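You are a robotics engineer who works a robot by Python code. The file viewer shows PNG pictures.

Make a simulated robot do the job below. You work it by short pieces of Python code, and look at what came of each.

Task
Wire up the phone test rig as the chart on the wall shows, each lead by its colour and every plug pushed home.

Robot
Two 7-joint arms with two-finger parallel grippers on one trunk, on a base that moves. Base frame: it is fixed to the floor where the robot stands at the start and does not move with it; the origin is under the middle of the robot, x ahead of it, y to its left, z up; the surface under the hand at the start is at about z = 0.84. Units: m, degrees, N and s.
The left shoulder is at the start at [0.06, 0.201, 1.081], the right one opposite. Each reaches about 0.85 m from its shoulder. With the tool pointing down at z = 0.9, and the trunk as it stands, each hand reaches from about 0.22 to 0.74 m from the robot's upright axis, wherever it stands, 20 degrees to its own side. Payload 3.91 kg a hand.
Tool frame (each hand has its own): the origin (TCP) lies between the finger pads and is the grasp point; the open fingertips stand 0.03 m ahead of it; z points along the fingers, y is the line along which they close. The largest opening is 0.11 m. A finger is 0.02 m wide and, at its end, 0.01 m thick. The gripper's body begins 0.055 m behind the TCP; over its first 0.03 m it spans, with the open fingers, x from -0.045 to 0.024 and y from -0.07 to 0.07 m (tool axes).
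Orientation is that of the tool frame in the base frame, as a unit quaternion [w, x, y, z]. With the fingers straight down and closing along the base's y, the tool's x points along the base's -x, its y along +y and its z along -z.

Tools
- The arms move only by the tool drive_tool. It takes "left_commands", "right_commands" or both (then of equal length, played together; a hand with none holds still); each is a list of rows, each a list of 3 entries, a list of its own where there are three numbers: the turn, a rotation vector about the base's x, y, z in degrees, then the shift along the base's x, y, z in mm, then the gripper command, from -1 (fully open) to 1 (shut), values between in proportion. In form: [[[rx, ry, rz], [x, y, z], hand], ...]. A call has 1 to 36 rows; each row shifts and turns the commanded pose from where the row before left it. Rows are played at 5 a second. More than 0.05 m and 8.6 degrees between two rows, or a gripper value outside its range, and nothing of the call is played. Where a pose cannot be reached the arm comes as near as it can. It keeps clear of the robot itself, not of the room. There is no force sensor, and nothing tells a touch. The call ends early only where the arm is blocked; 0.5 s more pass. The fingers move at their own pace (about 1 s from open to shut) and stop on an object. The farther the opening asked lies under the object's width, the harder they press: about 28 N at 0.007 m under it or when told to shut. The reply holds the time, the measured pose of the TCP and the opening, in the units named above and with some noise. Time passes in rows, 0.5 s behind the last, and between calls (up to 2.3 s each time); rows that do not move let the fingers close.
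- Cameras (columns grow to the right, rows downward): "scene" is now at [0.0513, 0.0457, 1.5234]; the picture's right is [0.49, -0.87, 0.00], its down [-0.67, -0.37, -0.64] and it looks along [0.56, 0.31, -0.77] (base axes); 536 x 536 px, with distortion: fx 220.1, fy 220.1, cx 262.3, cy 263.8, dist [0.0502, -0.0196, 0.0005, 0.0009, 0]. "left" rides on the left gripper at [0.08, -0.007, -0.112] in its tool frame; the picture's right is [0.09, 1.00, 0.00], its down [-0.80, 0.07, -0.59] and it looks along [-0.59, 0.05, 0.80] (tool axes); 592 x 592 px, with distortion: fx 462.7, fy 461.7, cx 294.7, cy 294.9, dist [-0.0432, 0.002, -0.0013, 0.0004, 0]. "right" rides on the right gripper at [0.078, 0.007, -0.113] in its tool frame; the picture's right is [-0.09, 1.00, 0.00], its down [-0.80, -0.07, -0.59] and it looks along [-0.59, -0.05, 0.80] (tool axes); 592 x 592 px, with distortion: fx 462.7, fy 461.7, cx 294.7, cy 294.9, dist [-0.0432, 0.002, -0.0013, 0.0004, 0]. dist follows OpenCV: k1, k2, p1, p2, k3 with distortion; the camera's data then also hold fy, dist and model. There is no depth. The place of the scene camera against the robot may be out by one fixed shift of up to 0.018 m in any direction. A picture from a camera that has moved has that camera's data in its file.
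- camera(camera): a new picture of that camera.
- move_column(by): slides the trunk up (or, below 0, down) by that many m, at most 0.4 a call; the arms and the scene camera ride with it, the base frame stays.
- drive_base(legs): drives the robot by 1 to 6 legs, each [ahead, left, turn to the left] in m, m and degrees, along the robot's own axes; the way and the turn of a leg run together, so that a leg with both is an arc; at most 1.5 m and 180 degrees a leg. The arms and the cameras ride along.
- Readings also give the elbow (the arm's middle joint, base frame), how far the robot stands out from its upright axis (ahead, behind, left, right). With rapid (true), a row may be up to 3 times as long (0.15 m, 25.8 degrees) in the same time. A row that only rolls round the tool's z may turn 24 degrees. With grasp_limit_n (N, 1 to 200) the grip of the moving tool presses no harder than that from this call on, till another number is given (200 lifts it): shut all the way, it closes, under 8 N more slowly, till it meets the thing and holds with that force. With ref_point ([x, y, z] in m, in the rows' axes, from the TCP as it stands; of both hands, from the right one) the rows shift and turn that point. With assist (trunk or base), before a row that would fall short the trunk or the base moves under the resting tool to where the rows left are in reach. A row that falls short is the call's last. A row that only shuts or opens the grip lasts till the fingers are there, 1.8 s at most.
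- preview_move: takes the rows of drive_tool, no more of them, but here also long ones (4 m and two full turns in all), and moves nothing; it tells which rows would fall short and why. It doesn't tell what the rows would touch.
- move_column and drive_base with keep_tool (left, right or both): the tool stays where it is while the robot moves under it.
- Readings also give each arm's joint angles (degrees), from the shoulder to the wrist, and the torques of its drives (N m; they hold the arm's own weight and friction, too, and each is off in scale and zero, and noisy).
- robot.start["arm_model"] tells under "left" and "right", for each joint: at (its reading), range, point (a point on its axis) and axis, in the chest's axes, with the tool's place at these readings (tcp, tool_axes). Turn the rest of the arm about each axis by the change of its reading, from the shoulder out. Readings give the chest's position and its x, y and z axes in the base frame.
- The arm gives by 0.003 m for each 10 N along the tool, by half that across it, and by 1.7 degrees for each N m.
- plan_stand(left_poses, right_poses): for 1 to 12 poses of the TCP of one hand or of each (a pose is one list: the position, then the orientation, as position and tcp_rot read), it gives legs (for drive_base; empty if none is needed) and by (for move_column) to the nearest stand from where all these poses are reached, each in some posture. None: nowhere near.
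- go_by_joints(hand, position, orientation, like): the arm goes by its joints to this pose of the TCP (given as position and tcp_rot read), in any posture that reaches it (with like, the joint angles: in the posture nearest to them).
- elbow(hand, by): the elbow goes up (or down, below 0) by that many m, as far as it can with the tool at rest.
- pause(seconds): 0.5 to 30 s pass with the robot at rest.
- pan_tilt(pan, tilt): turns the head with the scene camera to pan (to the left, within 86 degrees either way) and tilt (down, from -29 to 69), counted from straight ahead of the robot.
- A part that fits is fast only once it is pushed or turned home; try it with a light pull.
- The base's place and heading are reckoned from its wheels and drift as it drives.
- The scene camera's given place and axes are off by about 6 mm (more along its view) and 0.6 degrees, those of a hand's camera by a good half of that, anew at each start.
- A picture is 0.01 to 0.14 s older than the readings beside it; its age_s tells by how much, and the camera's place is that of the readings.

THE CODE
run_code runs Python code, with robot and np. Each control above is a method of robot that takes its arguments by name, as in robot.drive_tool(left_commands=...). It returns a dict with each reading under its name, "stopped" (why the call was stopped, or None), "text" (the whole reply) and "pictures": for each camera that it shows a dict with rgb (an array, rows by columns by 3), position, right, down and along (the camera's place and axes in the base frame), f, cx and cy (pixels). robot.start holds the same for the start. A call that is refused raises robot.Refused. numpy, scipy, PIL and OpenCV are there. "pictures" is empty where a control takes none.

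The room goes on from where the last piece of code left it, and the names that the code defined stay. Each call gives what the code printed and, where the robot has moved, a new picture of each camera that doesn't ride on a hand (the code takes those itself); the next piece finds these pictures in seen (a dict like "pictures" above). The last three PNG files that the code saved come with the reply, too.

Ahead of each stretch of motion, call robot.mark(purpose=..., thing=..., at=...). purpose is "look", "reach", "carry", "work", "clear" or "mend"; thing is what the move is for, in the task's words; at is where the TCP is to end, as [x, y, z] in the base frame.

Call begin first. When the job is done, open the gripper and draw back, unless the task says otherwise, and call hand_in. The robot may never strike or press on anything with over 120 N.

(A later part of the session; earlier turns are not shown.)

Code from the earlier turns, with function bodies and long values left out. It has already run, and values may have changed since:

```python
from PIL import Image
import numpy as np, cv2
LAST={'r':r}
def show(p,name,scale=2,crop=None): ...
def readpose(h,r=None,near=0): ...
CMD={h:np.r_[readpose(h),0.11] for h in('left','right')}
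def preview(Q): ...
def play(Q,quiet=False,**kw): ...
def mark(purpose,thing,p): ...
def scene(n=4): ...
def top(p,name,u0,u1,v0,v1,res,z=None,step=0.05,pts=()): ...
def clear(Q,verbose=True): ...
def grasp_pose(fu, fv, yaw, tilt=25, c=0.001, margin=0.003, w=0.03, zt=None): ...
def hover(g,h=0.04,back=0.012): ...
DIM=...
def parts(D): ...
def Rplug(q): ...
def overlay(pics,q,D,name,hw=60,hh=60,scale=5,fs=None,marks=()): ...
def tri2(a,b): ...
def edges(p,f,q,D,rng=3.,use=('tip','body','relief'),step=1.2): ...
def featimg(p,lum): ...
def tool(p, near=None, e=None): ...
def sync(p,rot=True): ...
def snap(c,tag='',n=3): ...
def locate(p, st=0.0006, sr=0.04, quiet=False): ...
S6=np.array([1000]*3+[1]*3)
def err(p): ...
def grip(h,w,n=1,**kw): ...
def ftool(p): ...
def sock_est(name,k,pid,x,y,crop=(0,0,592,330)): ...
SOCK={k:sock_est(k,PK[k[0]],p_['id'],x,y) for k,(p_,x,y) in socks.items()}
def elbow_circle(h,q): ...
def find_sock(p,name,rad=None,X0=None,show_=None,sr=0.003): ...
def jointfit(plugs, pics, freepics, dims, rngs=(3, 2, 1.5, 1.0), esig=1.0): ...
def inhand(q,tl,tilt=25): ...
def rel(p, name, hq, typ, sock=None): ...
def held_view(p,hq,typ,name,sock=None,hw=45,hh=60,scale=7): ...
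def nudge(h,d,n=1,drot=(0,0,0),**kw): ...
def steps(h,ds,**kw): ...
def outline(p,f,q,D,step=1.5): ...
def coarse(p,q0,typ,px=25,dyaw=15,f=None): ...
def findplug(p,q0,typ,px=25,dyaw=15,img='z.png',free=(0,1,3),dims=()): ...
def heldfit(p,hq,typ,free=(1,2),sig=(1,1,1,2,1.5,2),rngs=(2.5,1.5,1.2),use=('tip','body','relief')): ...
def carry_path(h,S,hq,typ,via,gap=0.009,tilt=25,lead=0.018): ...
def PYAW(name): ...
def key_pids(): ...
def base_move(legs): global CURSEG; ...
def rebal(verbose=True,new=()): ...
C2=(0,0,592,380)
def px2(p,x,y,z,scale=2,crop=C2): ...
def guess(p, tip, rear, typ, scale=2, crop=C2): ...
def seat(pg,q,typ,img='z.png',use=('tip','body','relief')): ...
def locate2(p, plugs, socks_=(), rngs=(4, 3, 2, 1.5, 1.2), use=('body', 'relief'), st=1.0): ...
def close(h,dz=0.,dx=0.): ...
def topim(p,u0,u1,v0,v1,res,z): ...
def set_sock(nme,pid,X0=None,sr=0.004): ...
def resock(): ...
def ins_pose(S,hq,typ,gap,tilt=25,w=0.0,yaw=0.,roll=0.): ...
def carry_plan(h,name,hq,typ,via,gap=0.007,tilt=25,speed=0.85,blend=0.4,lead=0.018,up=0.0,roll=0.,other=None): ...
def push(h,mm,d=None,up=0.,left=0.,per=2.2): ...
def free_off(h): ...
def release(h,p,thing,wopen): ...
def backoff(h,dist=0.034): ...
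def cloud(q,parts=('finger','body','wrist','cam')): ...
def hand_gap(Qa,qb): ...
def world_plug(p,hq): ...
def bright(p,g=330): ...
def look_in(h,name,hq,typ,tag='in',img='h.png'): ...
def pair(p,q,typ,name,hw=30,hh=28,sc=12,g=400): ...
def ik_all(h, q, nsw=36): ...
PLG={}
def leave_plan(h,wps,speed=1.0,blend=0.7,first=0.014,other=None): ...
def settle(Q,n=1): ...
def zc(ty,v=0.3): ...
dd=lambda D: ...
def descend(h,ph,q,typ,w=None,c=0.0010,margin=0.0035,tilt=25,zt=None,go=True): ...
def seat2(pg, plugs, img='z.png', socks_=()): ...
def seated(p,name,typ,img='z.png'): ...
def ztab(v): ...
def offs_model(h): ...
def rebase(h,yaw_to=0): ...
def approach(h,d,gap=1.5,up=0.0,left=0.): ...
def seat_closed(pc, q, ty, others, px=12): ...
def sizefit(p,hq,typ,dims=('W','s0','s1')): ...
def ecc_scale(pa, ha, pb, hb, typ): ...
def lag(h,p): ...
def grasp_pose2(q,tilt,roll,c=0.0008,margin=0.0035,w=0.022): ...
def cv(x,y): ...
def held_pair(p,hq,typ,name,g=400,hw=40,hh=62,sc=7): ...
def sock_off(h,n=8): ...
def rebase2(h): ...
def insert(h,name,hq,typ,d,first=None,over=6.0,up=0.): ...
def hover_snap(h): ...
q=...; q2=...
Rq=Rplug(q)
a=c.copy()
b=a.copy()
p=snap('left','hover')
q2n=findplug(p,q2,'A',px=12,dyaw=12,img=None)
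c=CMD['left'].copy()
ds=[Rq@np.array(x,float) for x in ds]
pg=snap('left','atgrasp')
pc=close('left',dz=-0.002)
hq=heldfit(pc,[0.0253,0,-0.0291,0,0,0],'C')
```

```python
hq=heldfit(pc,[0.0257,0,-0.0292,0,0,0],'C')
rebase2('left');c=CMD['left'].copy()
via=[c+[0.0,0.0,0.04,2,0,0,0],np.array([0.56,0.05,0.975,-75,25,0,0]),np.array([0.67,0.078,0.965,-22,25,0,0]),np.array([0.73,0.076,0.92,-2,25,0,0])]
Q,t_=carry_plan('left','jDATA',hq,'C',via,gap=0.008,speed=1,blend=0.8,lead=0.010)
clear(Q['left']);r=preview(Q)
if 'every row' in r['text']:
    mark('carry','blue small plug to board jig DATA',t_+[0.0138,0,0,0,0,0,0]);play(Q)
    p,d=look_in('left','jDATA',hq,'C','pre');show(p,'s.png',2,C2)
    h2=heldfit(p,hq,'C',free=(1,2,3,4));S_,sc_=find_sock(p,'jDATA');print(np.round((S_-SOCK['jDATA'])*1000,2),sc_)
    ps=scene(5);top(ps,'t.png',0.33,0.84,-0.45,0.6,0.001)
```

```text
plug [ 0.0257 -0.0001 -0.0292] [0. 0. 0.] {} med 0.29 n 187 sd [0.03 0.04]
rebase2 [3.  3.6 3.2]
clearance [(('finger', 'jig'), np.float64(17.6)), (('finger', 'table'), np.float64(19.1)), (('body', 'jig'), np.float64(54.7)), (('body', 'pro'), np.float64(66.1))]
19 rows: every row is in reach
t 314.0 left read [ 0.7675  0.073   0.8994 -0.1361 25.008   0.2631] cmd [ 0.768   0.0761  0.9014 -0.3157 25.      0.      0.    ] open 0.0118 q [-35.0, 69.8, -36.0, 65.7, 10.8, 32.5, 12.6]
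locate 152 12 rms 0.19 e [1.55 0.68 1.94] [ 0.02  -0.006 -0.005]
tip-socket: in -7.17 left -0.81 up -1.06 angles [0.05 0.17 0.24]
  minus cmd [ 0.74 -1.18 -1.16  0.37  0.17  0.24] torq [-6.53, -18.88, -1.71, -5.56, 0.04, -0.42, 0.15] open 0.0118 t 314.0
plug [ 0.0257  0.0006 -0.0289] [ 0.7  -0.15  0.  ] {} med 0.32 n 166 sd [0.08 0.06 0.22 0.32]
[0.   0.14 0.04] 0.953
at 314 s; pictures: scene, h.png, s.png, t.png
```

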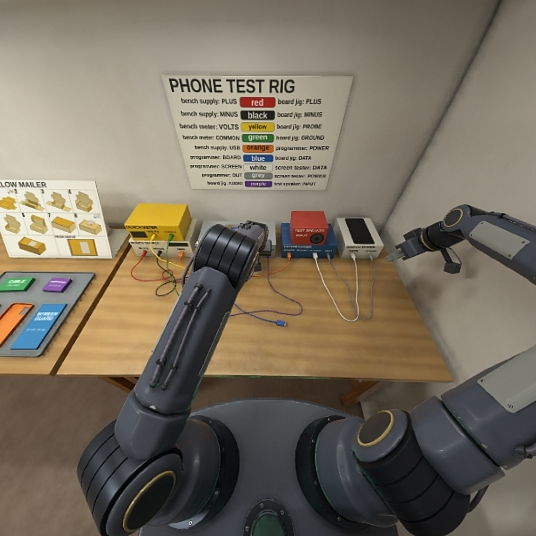

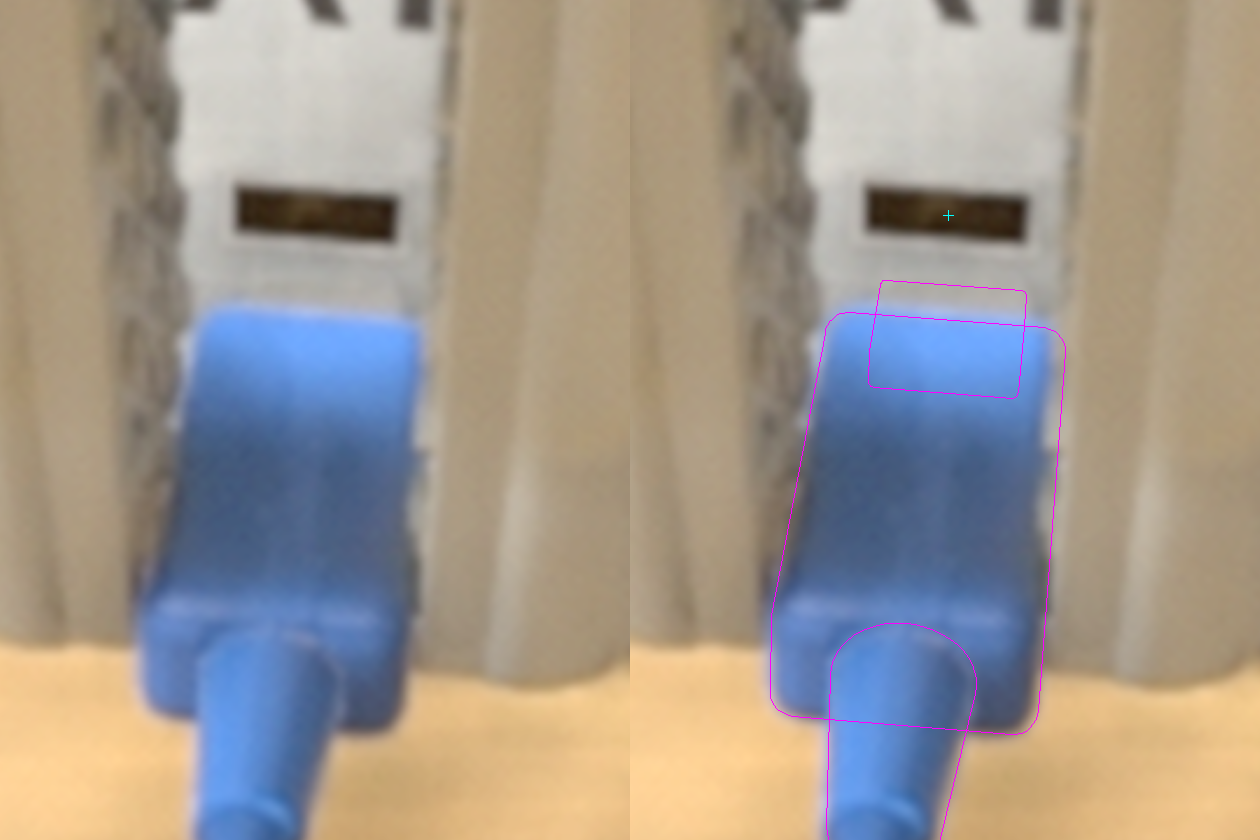

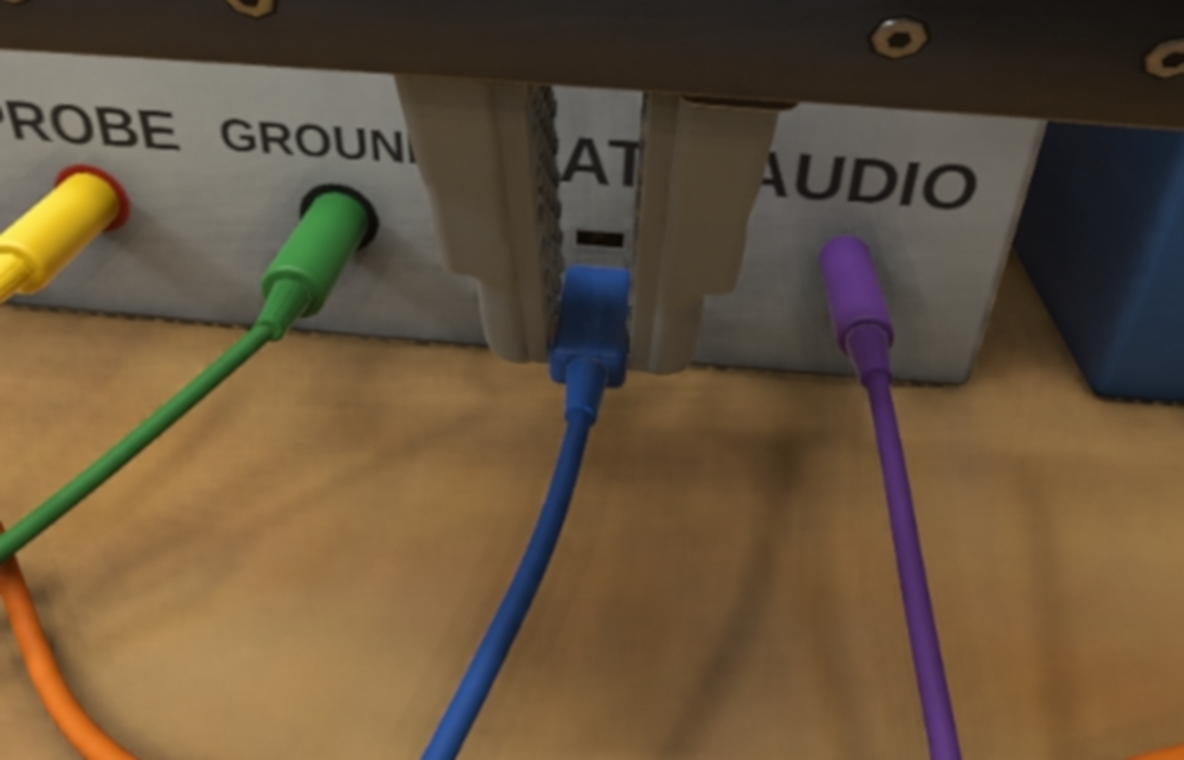

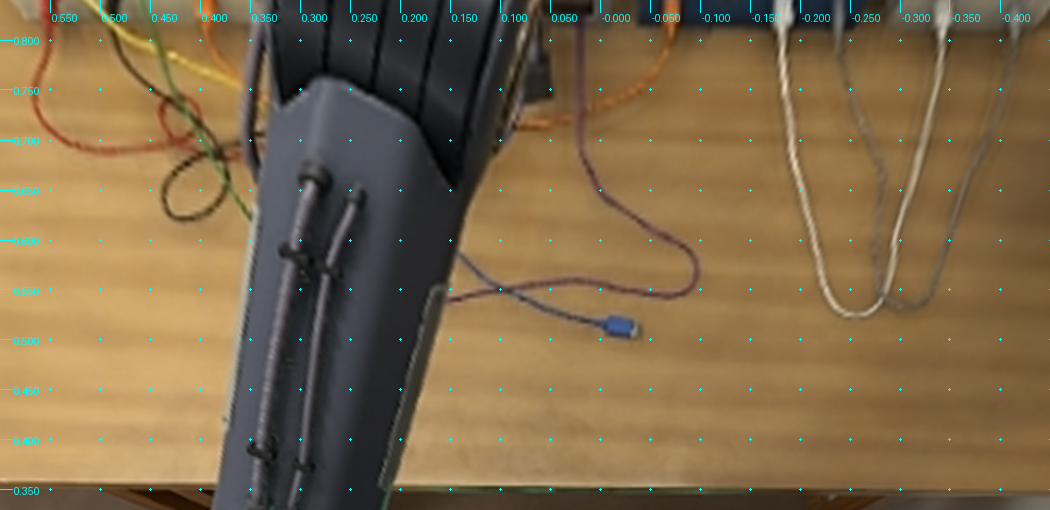

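```python
hq=np.array([0.0257,0.0001,-0.0291,0,0,0]);SOCK['jDATA'][1]+=0.0001;d=rel(p,'jDATA',hq,'C')
approach('left',d*[1,0.4,0.9],gap=2.6)
p,d=look_in('left','jDATA',hq,'C','near')
```

```text
tip-socket: in -7.17 left -0.74 up -0.96 angles [0.05 0.17 0.24]
locate 153 12 rms 0.20 e [-0.25  1.29  1.95] [-0.061 -0.     0.049]
tip-socket: in -3.03 left -0.08 up -0.48 angles [-0.04  0.09  0.22]
  minus cmd [ 0.35 -0.76 -1.49  0.28  0.09  0.22] torq [-6.65, -19.25, -1.49, -5.35, 0.02, -0.46, 0.1] open 0.0118 t 314.7
at 315 s; pictures: scene, h.png
```

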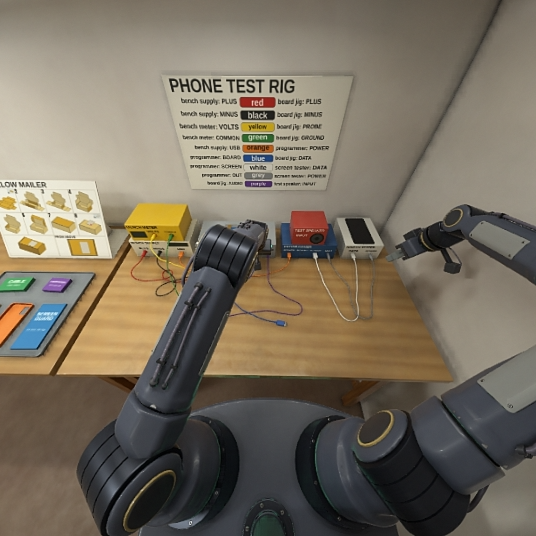

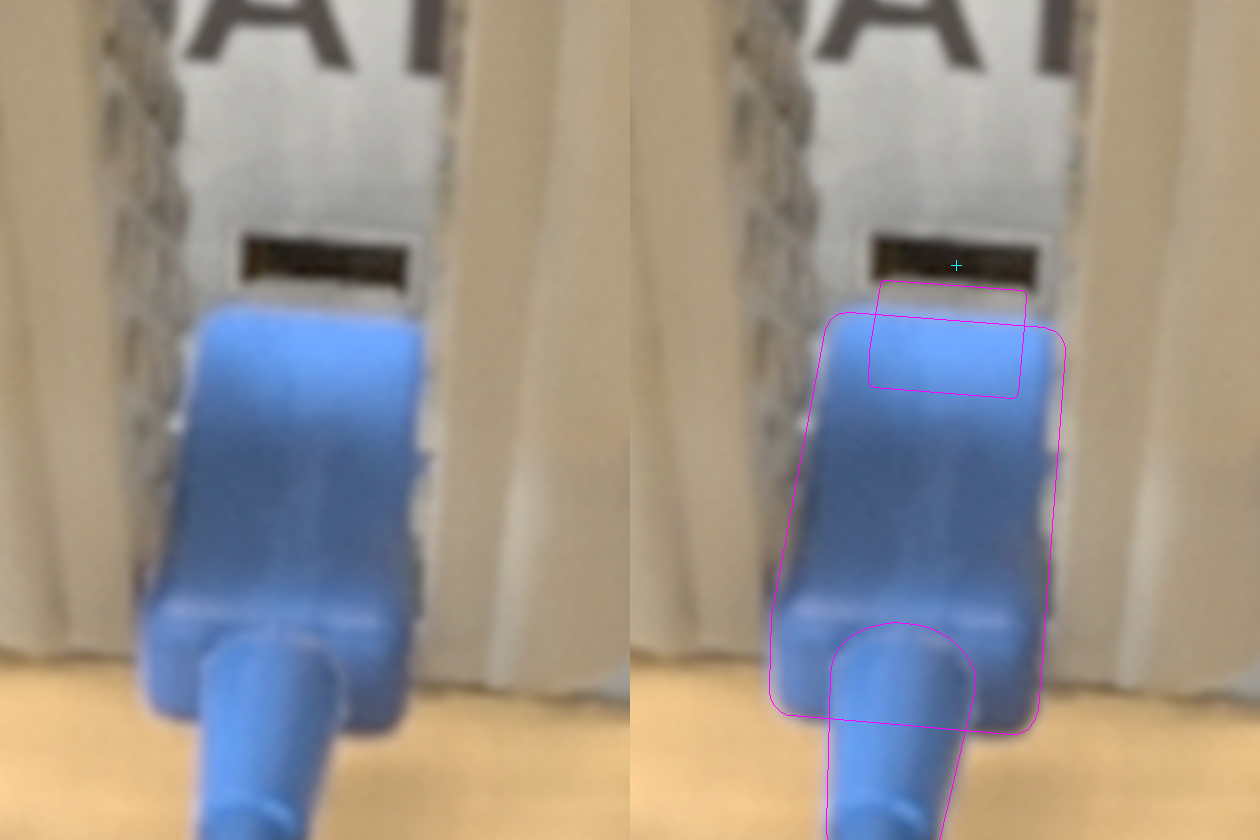

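```python
p,d=insert('left','jDATA',hq,'C',d,first=7.8,over=5.4,up=0.1)
```

```text
locate 154 11 rms 0.21 e [0.67 1.47 2.56] [ 0.068 -0.004 -0.025]
tip-socket: in 1.66 left -0.04 up 0.30 angles [-0.   -0.68  0.22]
  minus cmd [-2.37 -0.81 -0.87  0.31 -0.68  0.22] torq [-5.6, -21.46, -3.11, -8.43, -0.23, -2.29, 0.11] open 0.0118 t 316.0
lag 2.718973035495287
locate 155 14 rms 0.21 e [1.32 1.02 1.59] [ 0.047  0.    -0.004]
tip-socket: in 5.51 left 0.09 up 0.28 angles [-0.04 -0.85  0.25]
  minus cmd [-5.25 -0.68 -0.8   0.28 -0.85  0.25] torq [-4.85, -21.47, -3.46, -9.57, -0.29, -3.18, 0.16] open 0.0118 t 316.9
lag 5.603553886342705
at 317 s; pictures: scene, z.png, h.png
```

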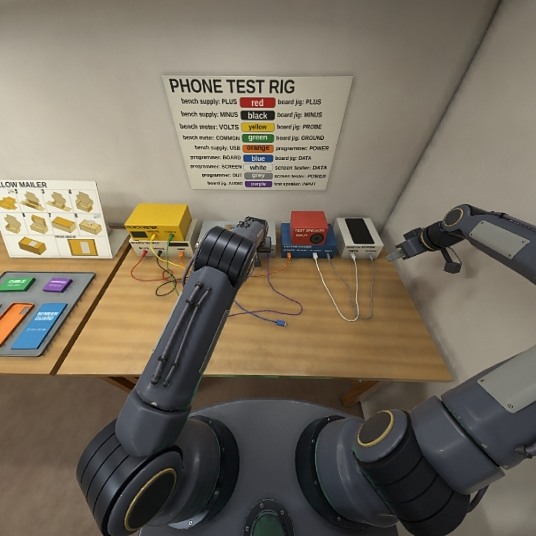

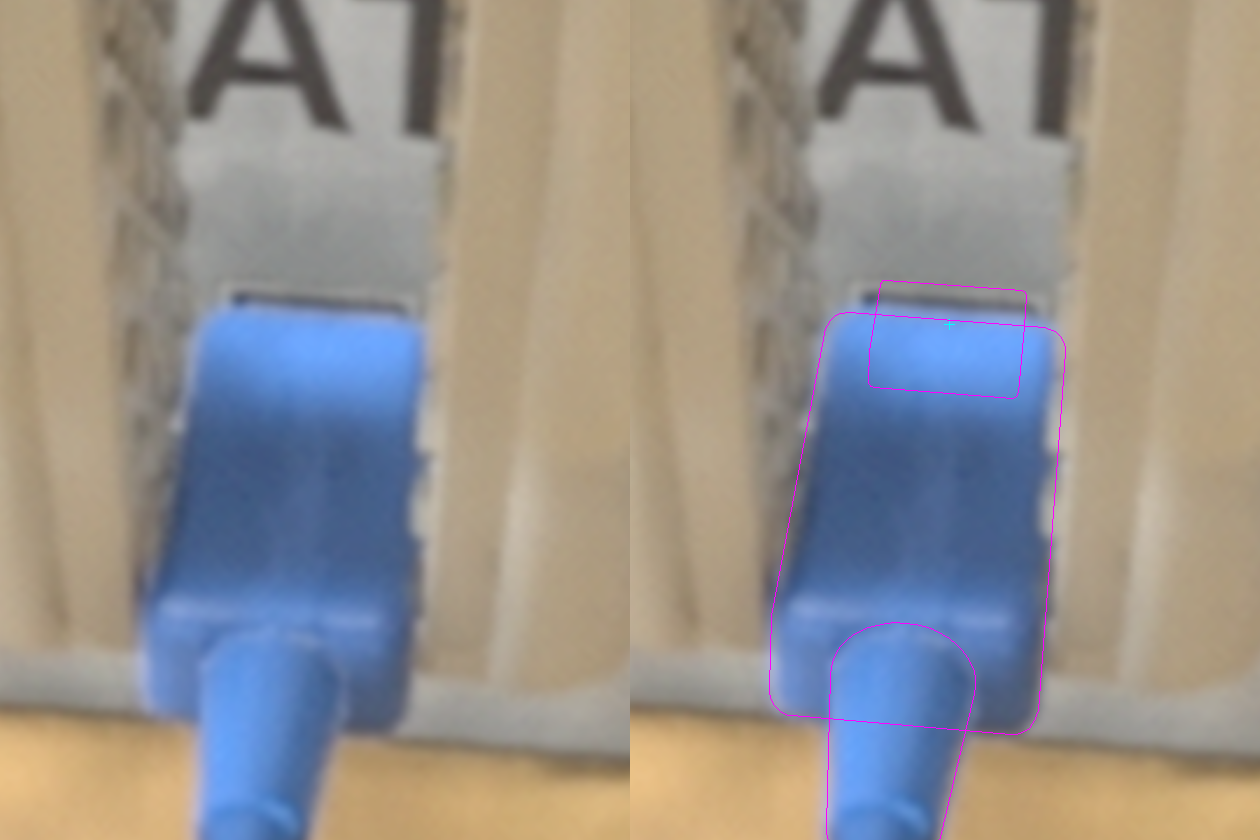

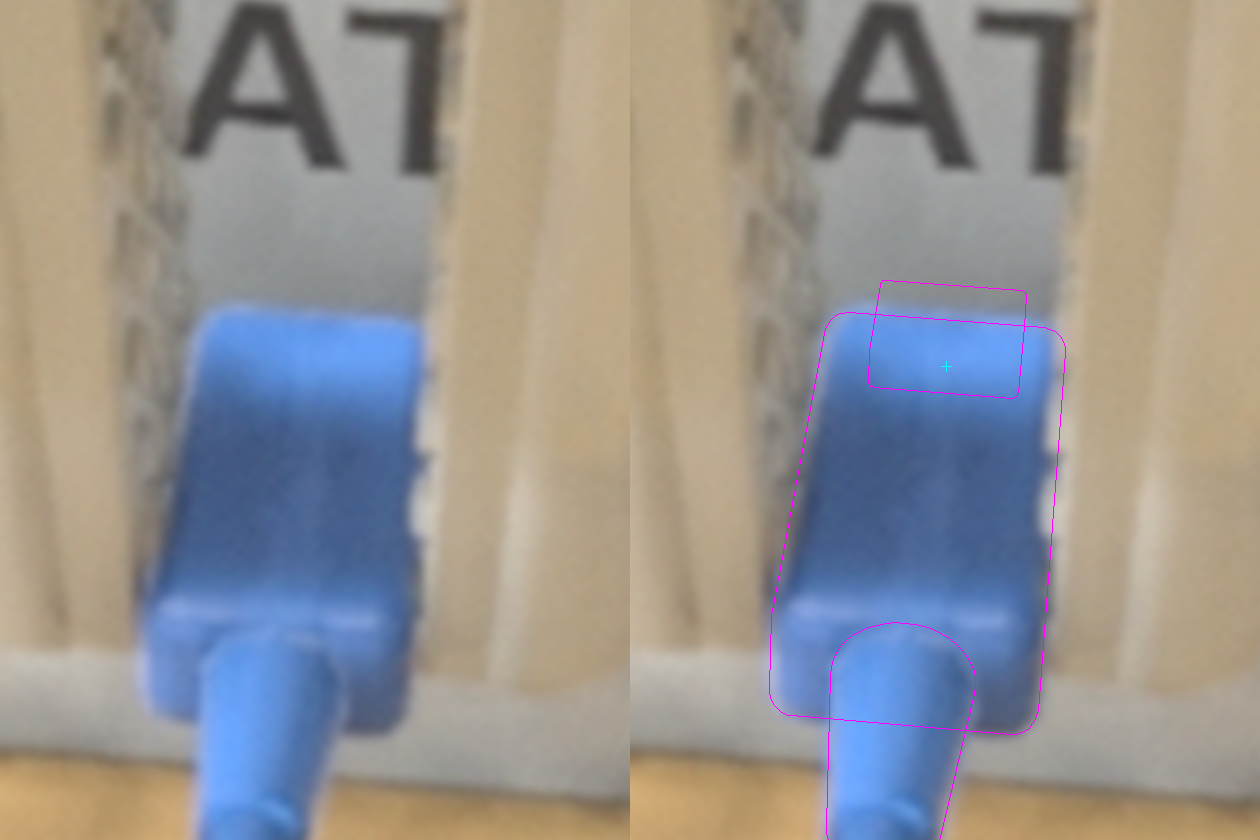

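```python
steps('left',[[1.2,0,0]])
p,d=look_in('left','jDATA',hq,'C','home',img=None);print('lag',lag('left',p))
g=grasp_pose(0.504,-0.027,-98,w=0.027)
print(ik_all('right',g));print(ik_all('left',g))
hqA=np.array([0.025,0,-0.028,0,0,0]);t_=ins_pose(SOCK['pBOARD'],hqA,'A',-0.0079);print(t_,elbow_circle('left',t_+[0.006,0,0,0,0,0,0])[0],elbow_circle('right',t_))
t_=ins_pose(SOCK['kINPUT'],hqA,'aud',-0.0136);print(t_,elbow_circle('left',t_+[0.006,0,0,0,0,0,0])[0],elbow_circle('right',t_))
print(LAST['r']['text'])
```

```text
locate 156 14 rms 0.21 e [1.14 1.75 2.4 ] [ 0.05  -0.003  0.029]
tip-socket: in 5.44 left 0.12 up 0.29 angles [-0.11 -1.11  0.2 ]
  minus cmd [-6.38 -0.59 -0.65  0.21 -1.11  0.2 ] torq [-4.72, -21.84, -3.76, -10.1, -0.37, -3.63, 0.13] open 0.0118 t 317.2
lag 6.73585019258327
[(-45, [-71, 81, -60, 96, 30, 59, 107], True), (-30, [-65, 72, -48, 96, 13, 54, 120], True), (-15, [-56, 65, -35, 96, -5, 53, 134], True), (0, [-45, 60, -19, 96, -22, 56, 148], True), (15, [-33, 58, -2, 96, -38, 62, 160], True), (30, [-21, 59, 15, 96, -51, 70, 169], True), (45, [-10, 64, 31, 96, -62, 80, 175], False), (60, [0, 70, 45, 96, -72, 90, 180], False), (75, [7, 78, 57, 96, -81, 102, -177], False)]
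[(-45, [-66, 78, -64, 105, 86, 68, -134], True), (-30, [-60, 68, -53, 105, 77, 56, -132], True), (-15, [-51, 60, -39, 105, 65, 44, -126], True), (0, [-39, 54, -23, 105, 48, 34, -115], True), (15, [-25, 51, -5, 105, 21, 26, -95], True), (30, [-11, 52, 14, 105, -13, 25, -66], True), (45, [2, 57, 31, 105, -42, 31, -43], True), (60, [13, 64, 46, 105, -61, 41, -30], True), (75, [20, 73, 59, 105, -74, 52, -24], True)]
[ 0.7813 -0.112   0.9     0.     25.      0.      0.    ] 0.6466522959756572 (np.float64(0.5359756789084813), array([ 0.4436, -0.1357,  1.083 ]), np.float64(0.18365174237302895), np.float64(-0.31857416269466654))
[ 0.7814 -0.099   0.9802  0.     25.      0.      0.    ] 0.6453975340801136 (np.float64(0.5442641752040959), array([ 0.4432, -0.1289,  1.1253]), np.float64(0.17747417905855334), np.float64(-0.30514677405182966))
t: 317.2
left_position: [0.6934, 0.3679, 0.9017]
left_tcp_rot: [0.204, -0.188, 0.96, 0.043]
left_opening: 0.0118
left_joint angles: [-32.8, 71.6, -35.5, 59.8, 10.7, 37.0, 12.3]
left_joint torques: [-4.72, -21.84, -3.76, -10.1, -0.37, -3.63, 0.13]
left_elbow: [0.3531, 0.2713, 1.2401]
right_position: [0.7532, -0.1027, 1.0204]
right_tcp_rot: [0.201, -0.392, 0.894, 0.086]
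right_opening: 0.0255
right_joint angles: [49.0, 32.3, 36.4, 78.8, -23.8, 50.8, -38.4]
right_joint torques: [-5.12, -15.18, 4.54, -5.95, 0.15, -0.12, 0.12]
right_elbow: [0.4085, -0.2545, 1.3041]
left joints allow a turn about the tool's z of: [220.0, -180.0]
trunk travel left (down, up): [-0.525, 0.065]
robot x, y, heading: [0.0772, 0.0751, 23.2]
stands out: [0.703, 0.287, 0.297, 0.511]
chest position: [0.0779, 0.0743, 1.0819]
chest axes: [[0.9221, 0.387, -0.0001], [-0.387, 0.9221, 0.0007], [0.0004, -0.0006, 1.0]]
head pan, tilt: [0.0, 48.1]
at 317 s; pictures: scene
```

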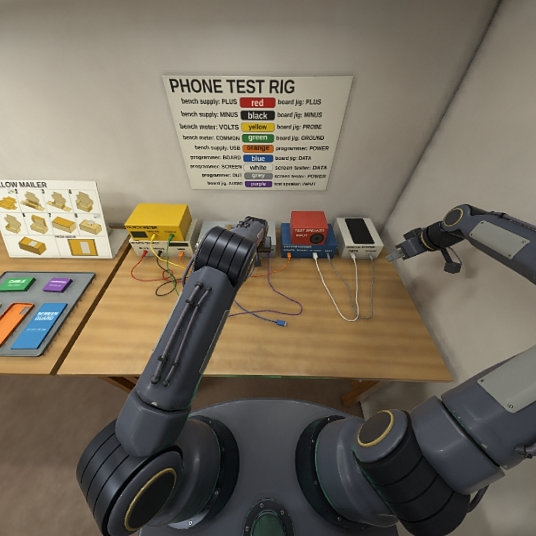

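```python
release('left',p,'blue plug in board jig DATA',0.024)
g=grasp_pose(0.504,-0.027,-98,w=0.029);hv=hover(g,0.045)
park=np.array([0.56,0.45,1.10,0,25,0,0.11])
Q=leave_plan('left',[np.array([0.725,0.10,0.985,0,25,0,0.024]),np.array([0.63,0.33,1.08,0,25,0,0.07]),np.r_[park[:3]+[0.012,-0.02,0],0,25,0,0.11],park],speed=1.05,blend=0.9,other={'right':[np.array([0.61,-0.27,1.01,-20,25,0,0.029]),np.array([0.53,-0.04,0.965,-82,25,0,0.029]),hv]})
clear(Q['left']);clear(Q['right']);print([round(hand_gap([a],b),2) for a,b in zip(Q['left'][::2],Q['right'][::2])]);print(np.round(Q['left'][:8],3));r=preview(Q)
```

```text
clearance [(('finger', 'jig'), np.float64(10.8)), (('finger', 'table'), np.float64(42.6)), (('body', 'jig'), np.float64(63.7)), (('body', 'spk'), np.float64(70.2))]
clearance [(('cam', 'wall'), np.float64(42.0)), (('wrist', 'wall'), np.float64(42.6)), (('finger', 'table'), np.float64(46.0)), (('body', 'wall'), np.float64(52.2))]
[np.float64(0.34), np.float64(0.31), np.float64(0.3), np.float64(0.3), np.float64(0.29), np.float64(0.26), np.float64(0.22), np.float64(0.21), np.float64(0.21)]
[[ 0.775  0.076  0.914 -0.316 25.     0.     0.024]
 [ 0.769  0.078  0.924 -0.288 25.     0.     0.024]
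 [ 0.756  0.085  0.943 -0.222 25.     0.     0.024]
 [ 0.738  0.098  0.967 -0.126 25.     0.     0.025]
 [ 0.722  0.118  0.986 -0.049 25.     0.     0.028]
 [ 0.709  0.143  1.001 -0.012 25.     0.     0.033]
 [ 0.696  0.17   1.014 -0.002 25.     0.     0.038]
 [ 0.685  0.197  1.025 -0.    25.     0.     0.043]]
18 rows: every row is in reach
at 318 s; pictures: scene
```

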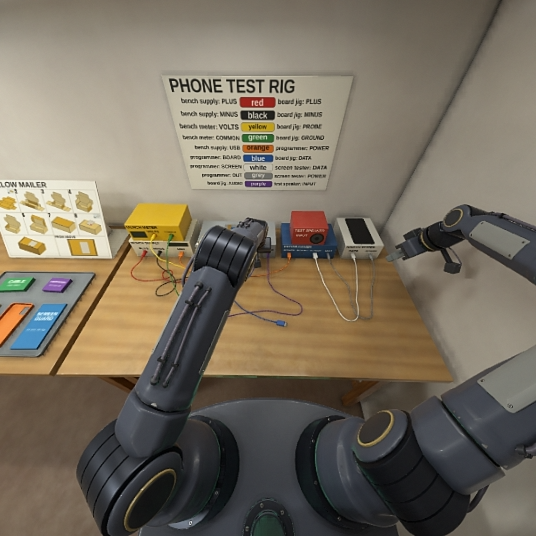

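```python
mark('reach','blue lead, big plug',g);play(Q)
ph=hover_snap('right');show(ph,'h.png',2,C2)
q=findplug(ph,np.array([0.504,-0.027,zc('A',0),-98,0,0]),'A',px=35,dyaw=15)
ps=scene(5);top(ps,'t.png',0.33,0.84,-0.45,0.6,0.001);print(LAST['r']['stands out'])
```

```text
t 322.9 left read [ 0.5606  0.4522  1.0998 -0.1042 25.0482 -0.1121] cmd [ 0.56  0.45  1.1   0.   25.    0.    0.11] open 0.1079 q [-21.1, 8.6, -48.3, 97.7, 1.1, 45.3, -30.5]
t 322.9 right read [  0.5061   0.0084   0.9159 -97.8457  25.0313  -0.0675] cmd [  0.5091   0.0094   0.9178 -98.      25.       0.       0.029 ] open 0.0284 q [-30.7, 53.9, 5.2, 95.2, -39.8, 70.0, 161.3]
locate: no features
tool [  0.5087   0.0076   0.9164 -97.7699  25.0331  -0.0998] minus cmd [-0.4  -1.75 -1.43  0.23  0.03 -0.1 ] open 0.0284
coarse [   0.5048   -0.0234    0.8445 -103.        0.        0.    ] 4.7
plug [ 0.5046 -0.0234  0.8445] [-102.74    0.      0.  ] {} med 0.22 n 210 sd [0.04 0.06 0.14]
[0.485, 0.287, 0.479, 0.296]
at 323 s; pictures: scene, h.png, z.png, t.png
```

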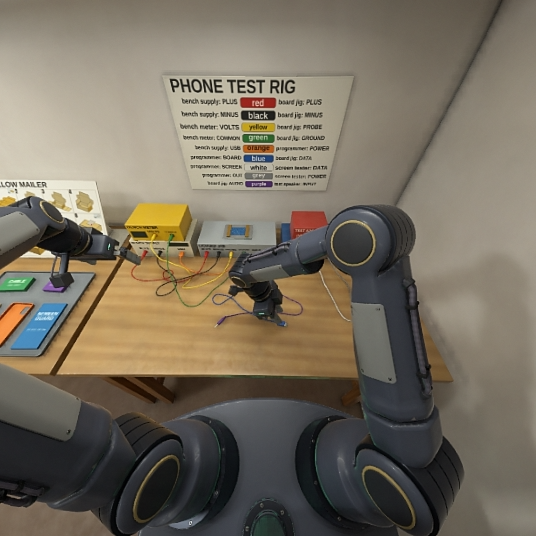

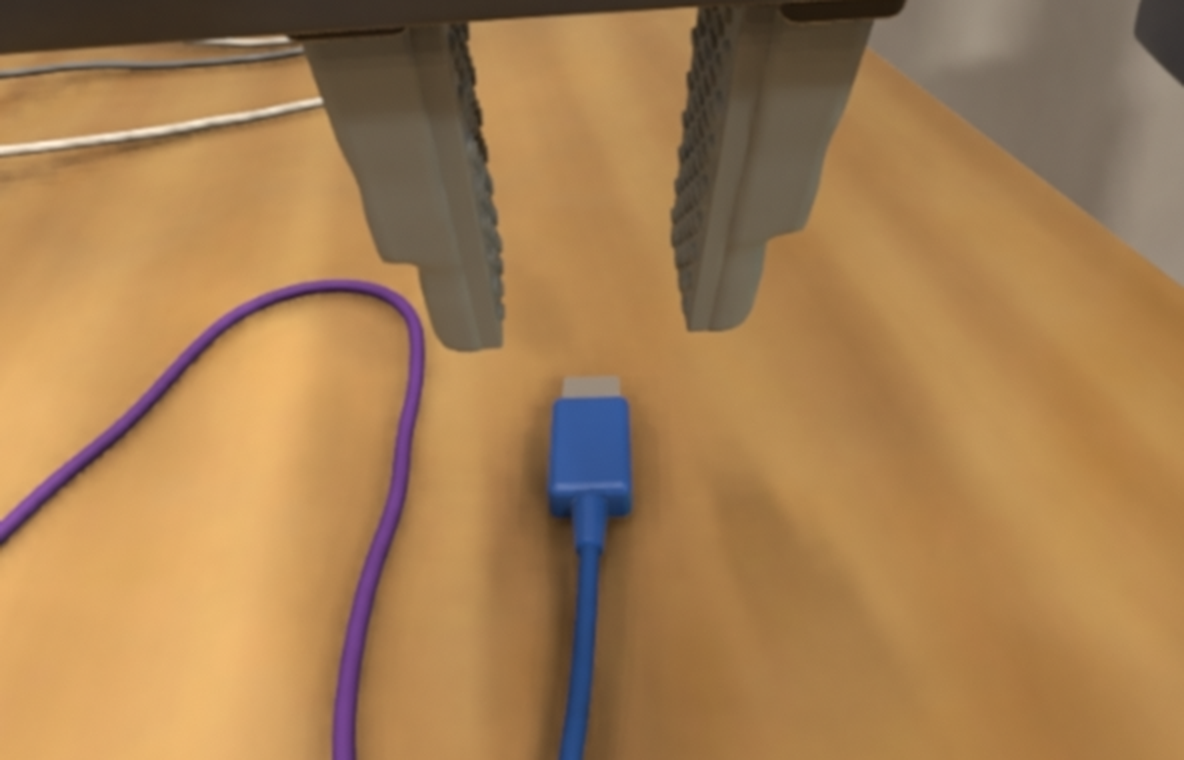

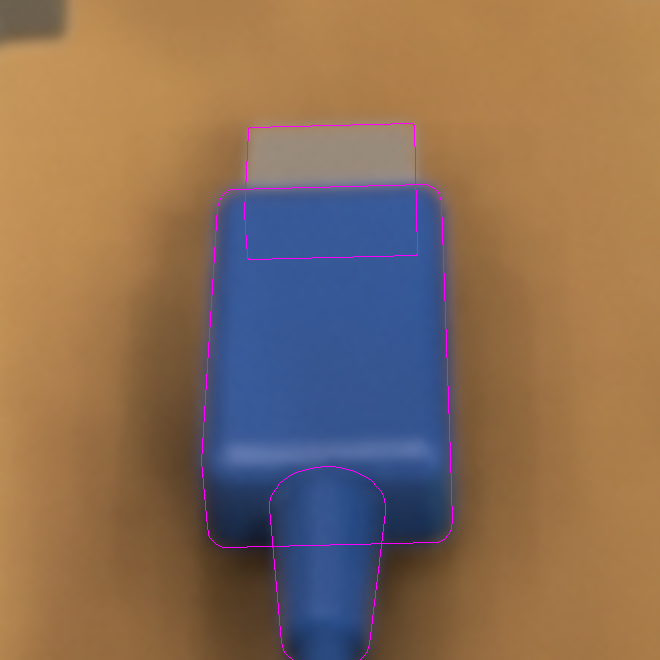

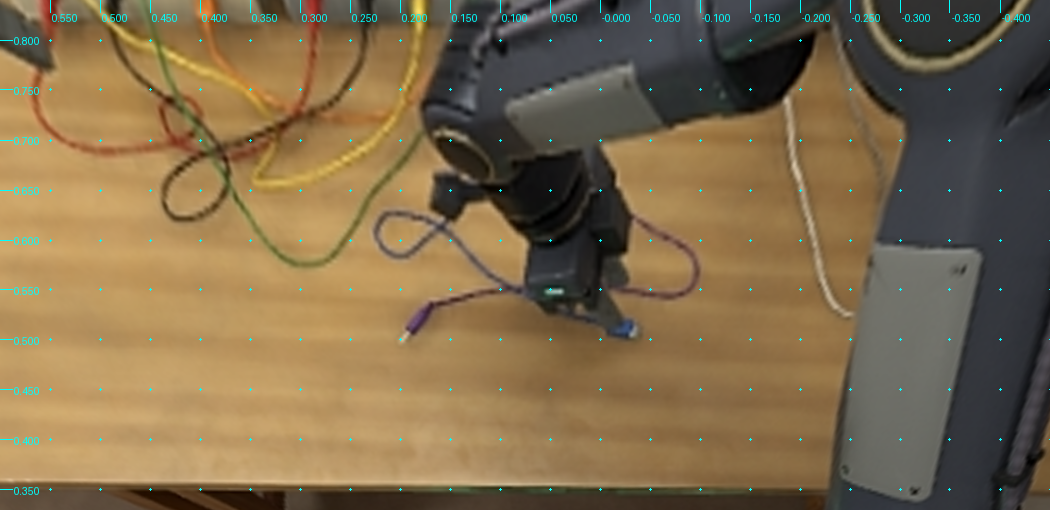

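```python
PLG['bA']=q.copy()
c0=CMD['right'].copy();Qd=descend('right',ph,q,'A',w=0.029,c=0.0012,go=False);r=preview(Qd);CMD['right']=c0
if 'every row' in r['text']:
    pg=descend('right',ph,q,'A',w=0.029,c=0.0012)
    hz=seat2(pg,[(q,'A')]);show(pg,'h.png',2,C2)
```

```text
clearance [(('finger', 'table'), np.float64(1.1)), (('cam', 'table'), np.float64(70.0)), (('body', 'table'), np.float64(72.2)), (('wrist', 'table'), np.float64(96.6))]
5 rows: every row is in reach
clearance [(('finger', 'table'), np.float64(1.1)), (('cam', 'table'), np.float64(70.0)), (('body', 'table'), np.float64(72.2)), (('wrist', 'table'), np.float64(96.6))]
locate: no features
tool [   0.5113    0.0026    0.8755 -102.7349   25.3011    0.035 ] minus cmd [1.12 1.35 2.56 0.   0.3  0.03] open 0.0284
read-cmd [-1.97  1.07  0.29 -0.28  0.49 -0.04] q [-32.4, 59.3, -1.5, 94.2, -36.1, 63.8, 163.1] torq [-5.73, -13.88, 1.77, -4.6, -0.18, 0.73, 0.1]
shift [-0.25 -1.47 -1.16]
tool [   0.5106    0.002     0.8743 -102.7349   25.3011    0.035 ] minus cmd [0.37 0.78 1.4  0.   0.3  0.03] open 0.0284
inhand [ 0.0259 -0.0002 -0.0299 -0.0009 -0.3011 -0.035 ] tip clearance 2.6 margin 4.2
at 324 s; pictures: scene, z.png, h.png
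```

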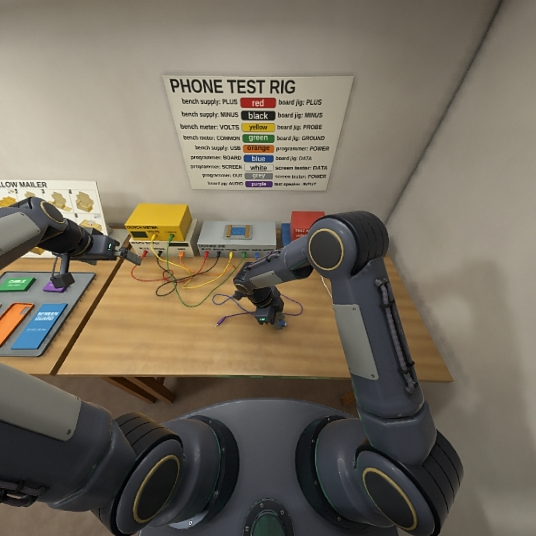

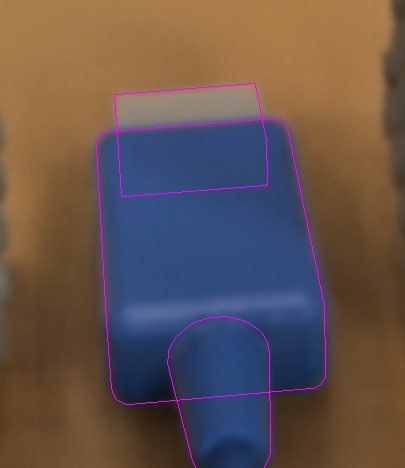

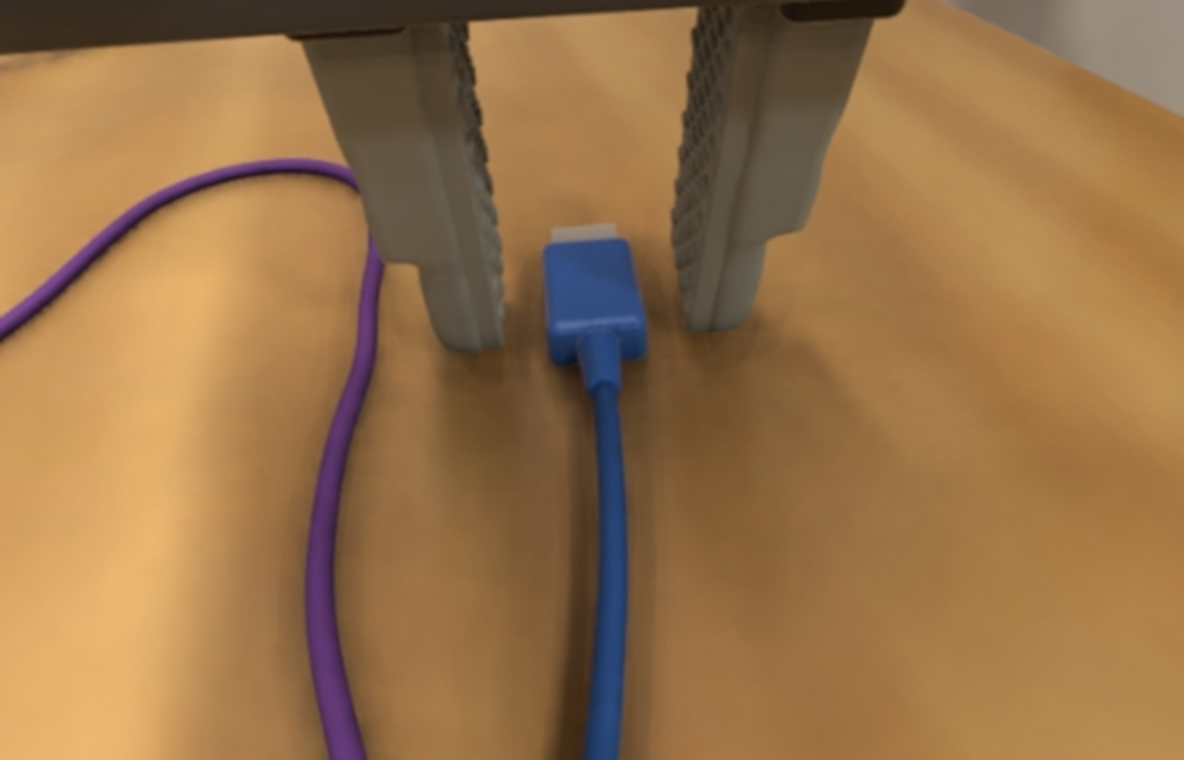

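```python
pc=close('right',dz=-0.001);pc['tilt']=25;err(pc)
hq=heldfit(pc,[0.0253,0,-0.0285,0,0,0],'A');h2=heldfit(pc,hq,'A',free=(0,1,2,3,4),sig=(3,1,3,2,3,2));held_pair(pc,hq,'A','h.png',g=380)
print(offs_model('right')*1000);rebase('right');c=CMD['right'].copy()
via=[c+[0.002,0.0,0.04,2,0,0,0],np.array([0.585,-0.04,0.975,-65,25,0,0]),np.array([0.675,-0.10,0.965,-18,25,0,0]),np.array([0.728,-0.112,0.92,-2,25,0,0])]
Q,t_=carry_plan('right','pBOARD',hq,'A',via,gap=0.010,speed=1,blend=0.8,lead=0.010)
clear(Q['right']);r=preview(Q)
```

```text
open 0.0148
tool [   0.5121    0.0024    0.8748 -102.8394   24.9697   -0.2411] minus cmd [ 1.9   1.16  2.91 -0.1  -0.03 -0.24] open 0.0148
plug [ 0.0253  0.     -0.0285] [0. 0. 0.] {} med 0.34 n 217 sd [0.04 0.04]
plug [ 0.0298 -0.0002 -0.0314] [0.12 1.8  0.  ] {} med 0.22 n 218 sd [0.46 0.05 0.3  0.17 0.3 ]
[ 0.4267  0.1333 -0.2895  1.2639 -0.0586  0.2895]
rebase [-0.7 -0.3  0. ]
clearance [(('finger', 'table'), np.float64(14.9)), (('finger', 'spk'), np.float64(20.6)), (('finger', 'pro'), np.float64(20.7)), (('body', 'spk'), np.float64(24.6))]
18 rows: every row is in reach
at 325 s; pictures: scene, h.png
```

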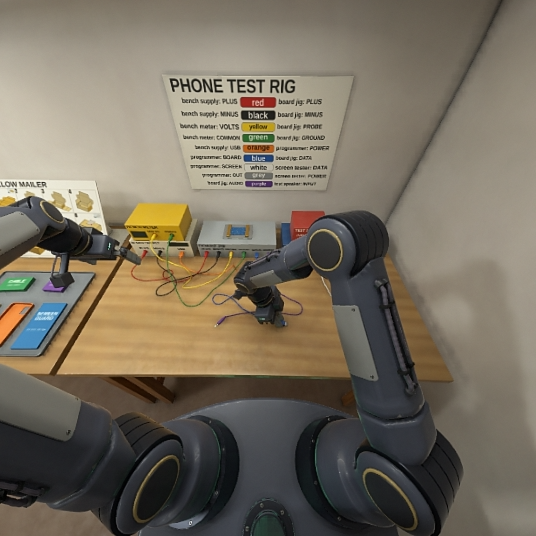

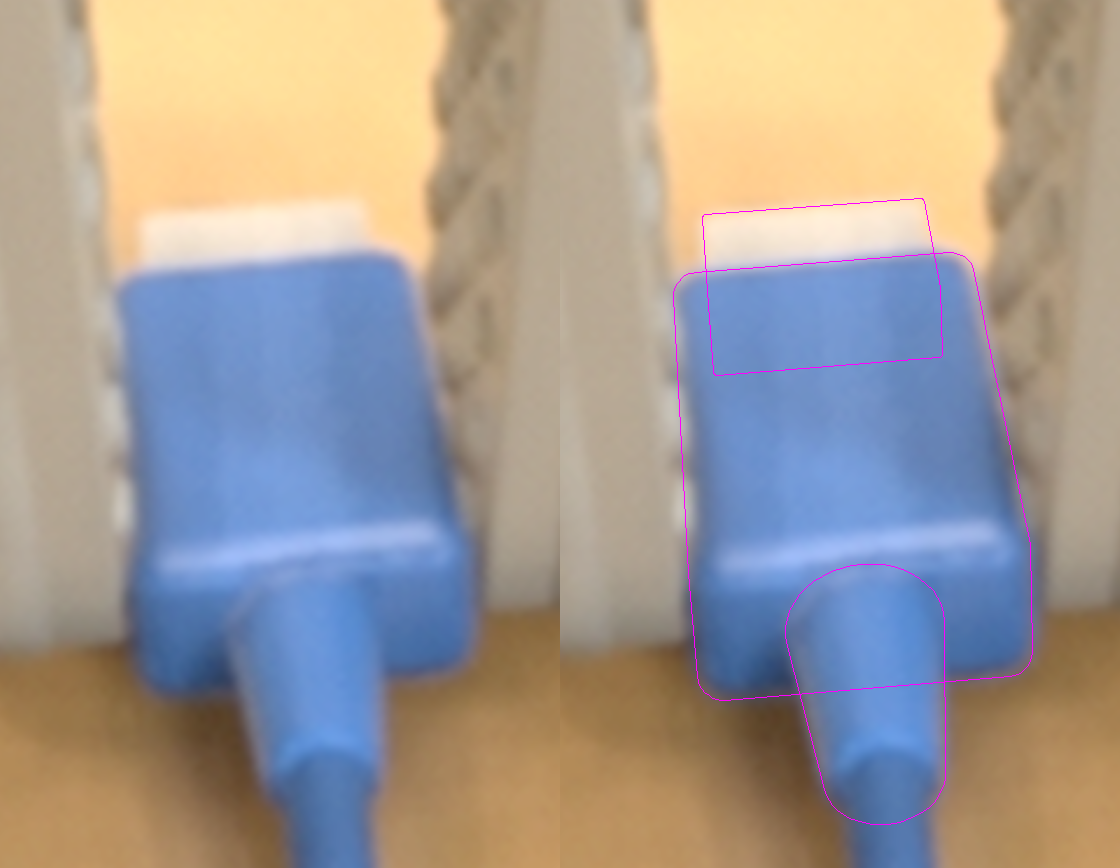

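```python
hq=heldfit(pc,[0.0258,0,-0.0288,0,0,0],'A')
Q,t_=carry_plan('right','pBOARD',hq,'A',via,gap=0.010,speed=1,blend=0.8,lead=0.010)
mark('carry','blue big plug to programmer BOARD',t_+[0.0179,0,0,0,0,0,0]);play(Q)
p,d=look_in('right','pBOARD',hq,'A','pre');show(p,'s.png',2,C2)
h2=heldfit(p,hq,'A',free=(1,2,3,4));S_,sc_=find_sock(p,'pBOARD');print(np.round((S_-SOCK['pBOARD'])*1000,2),sc_,LAST['r']['stands out'])
ps=scene(5);top(ps,'t.png',0.33,0.84,-0.45,0.6,0.001)
```

```text
plug [ 0.0258  0.     -0.0288] [0. 0. 0.] {} med 0.33 n 215 sd [0.04 0.03]
t 329.5 right read [ 0.7626 -0.1102  0.903  -0.6455 24.959   0.1455] cmd [ 0.7626 -0.1118  0.9008 -0.3858 25.      0.      0.    ] open 0.0148 q [2.4, 56.1, 13.4, 75.3, -57.7, 37.2, 43.4]
locate 160 16 rms 0.48 e [1.3  0.76 0.6 ] [ 0.001 -0.001 -0.012]
tip-socket: in -9.45 left 1.95 up 2.00 angles [-0.64 -0.04  0.05]
  minus cmd [ 0.57  2.01  2.02 -0.26 -0.04  0.05] torq [-7.66, -17.41, 3.59, -5.52, -0.24, -0.01, 0.16] open 0.0148 t 329.5
plug [ 0.0258 -0.0001 -0.0284] [-0.67 -0.01  0.  ] {} med 0.42 n 216 sd [0.07 0.05 0.22 0.18]
[-0.   -0.08  0.34] 0.896 [0.682, 0.287, 0.478, 0.351]
at 330 s; pictures: scene, h.png, s.png, t.png
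```

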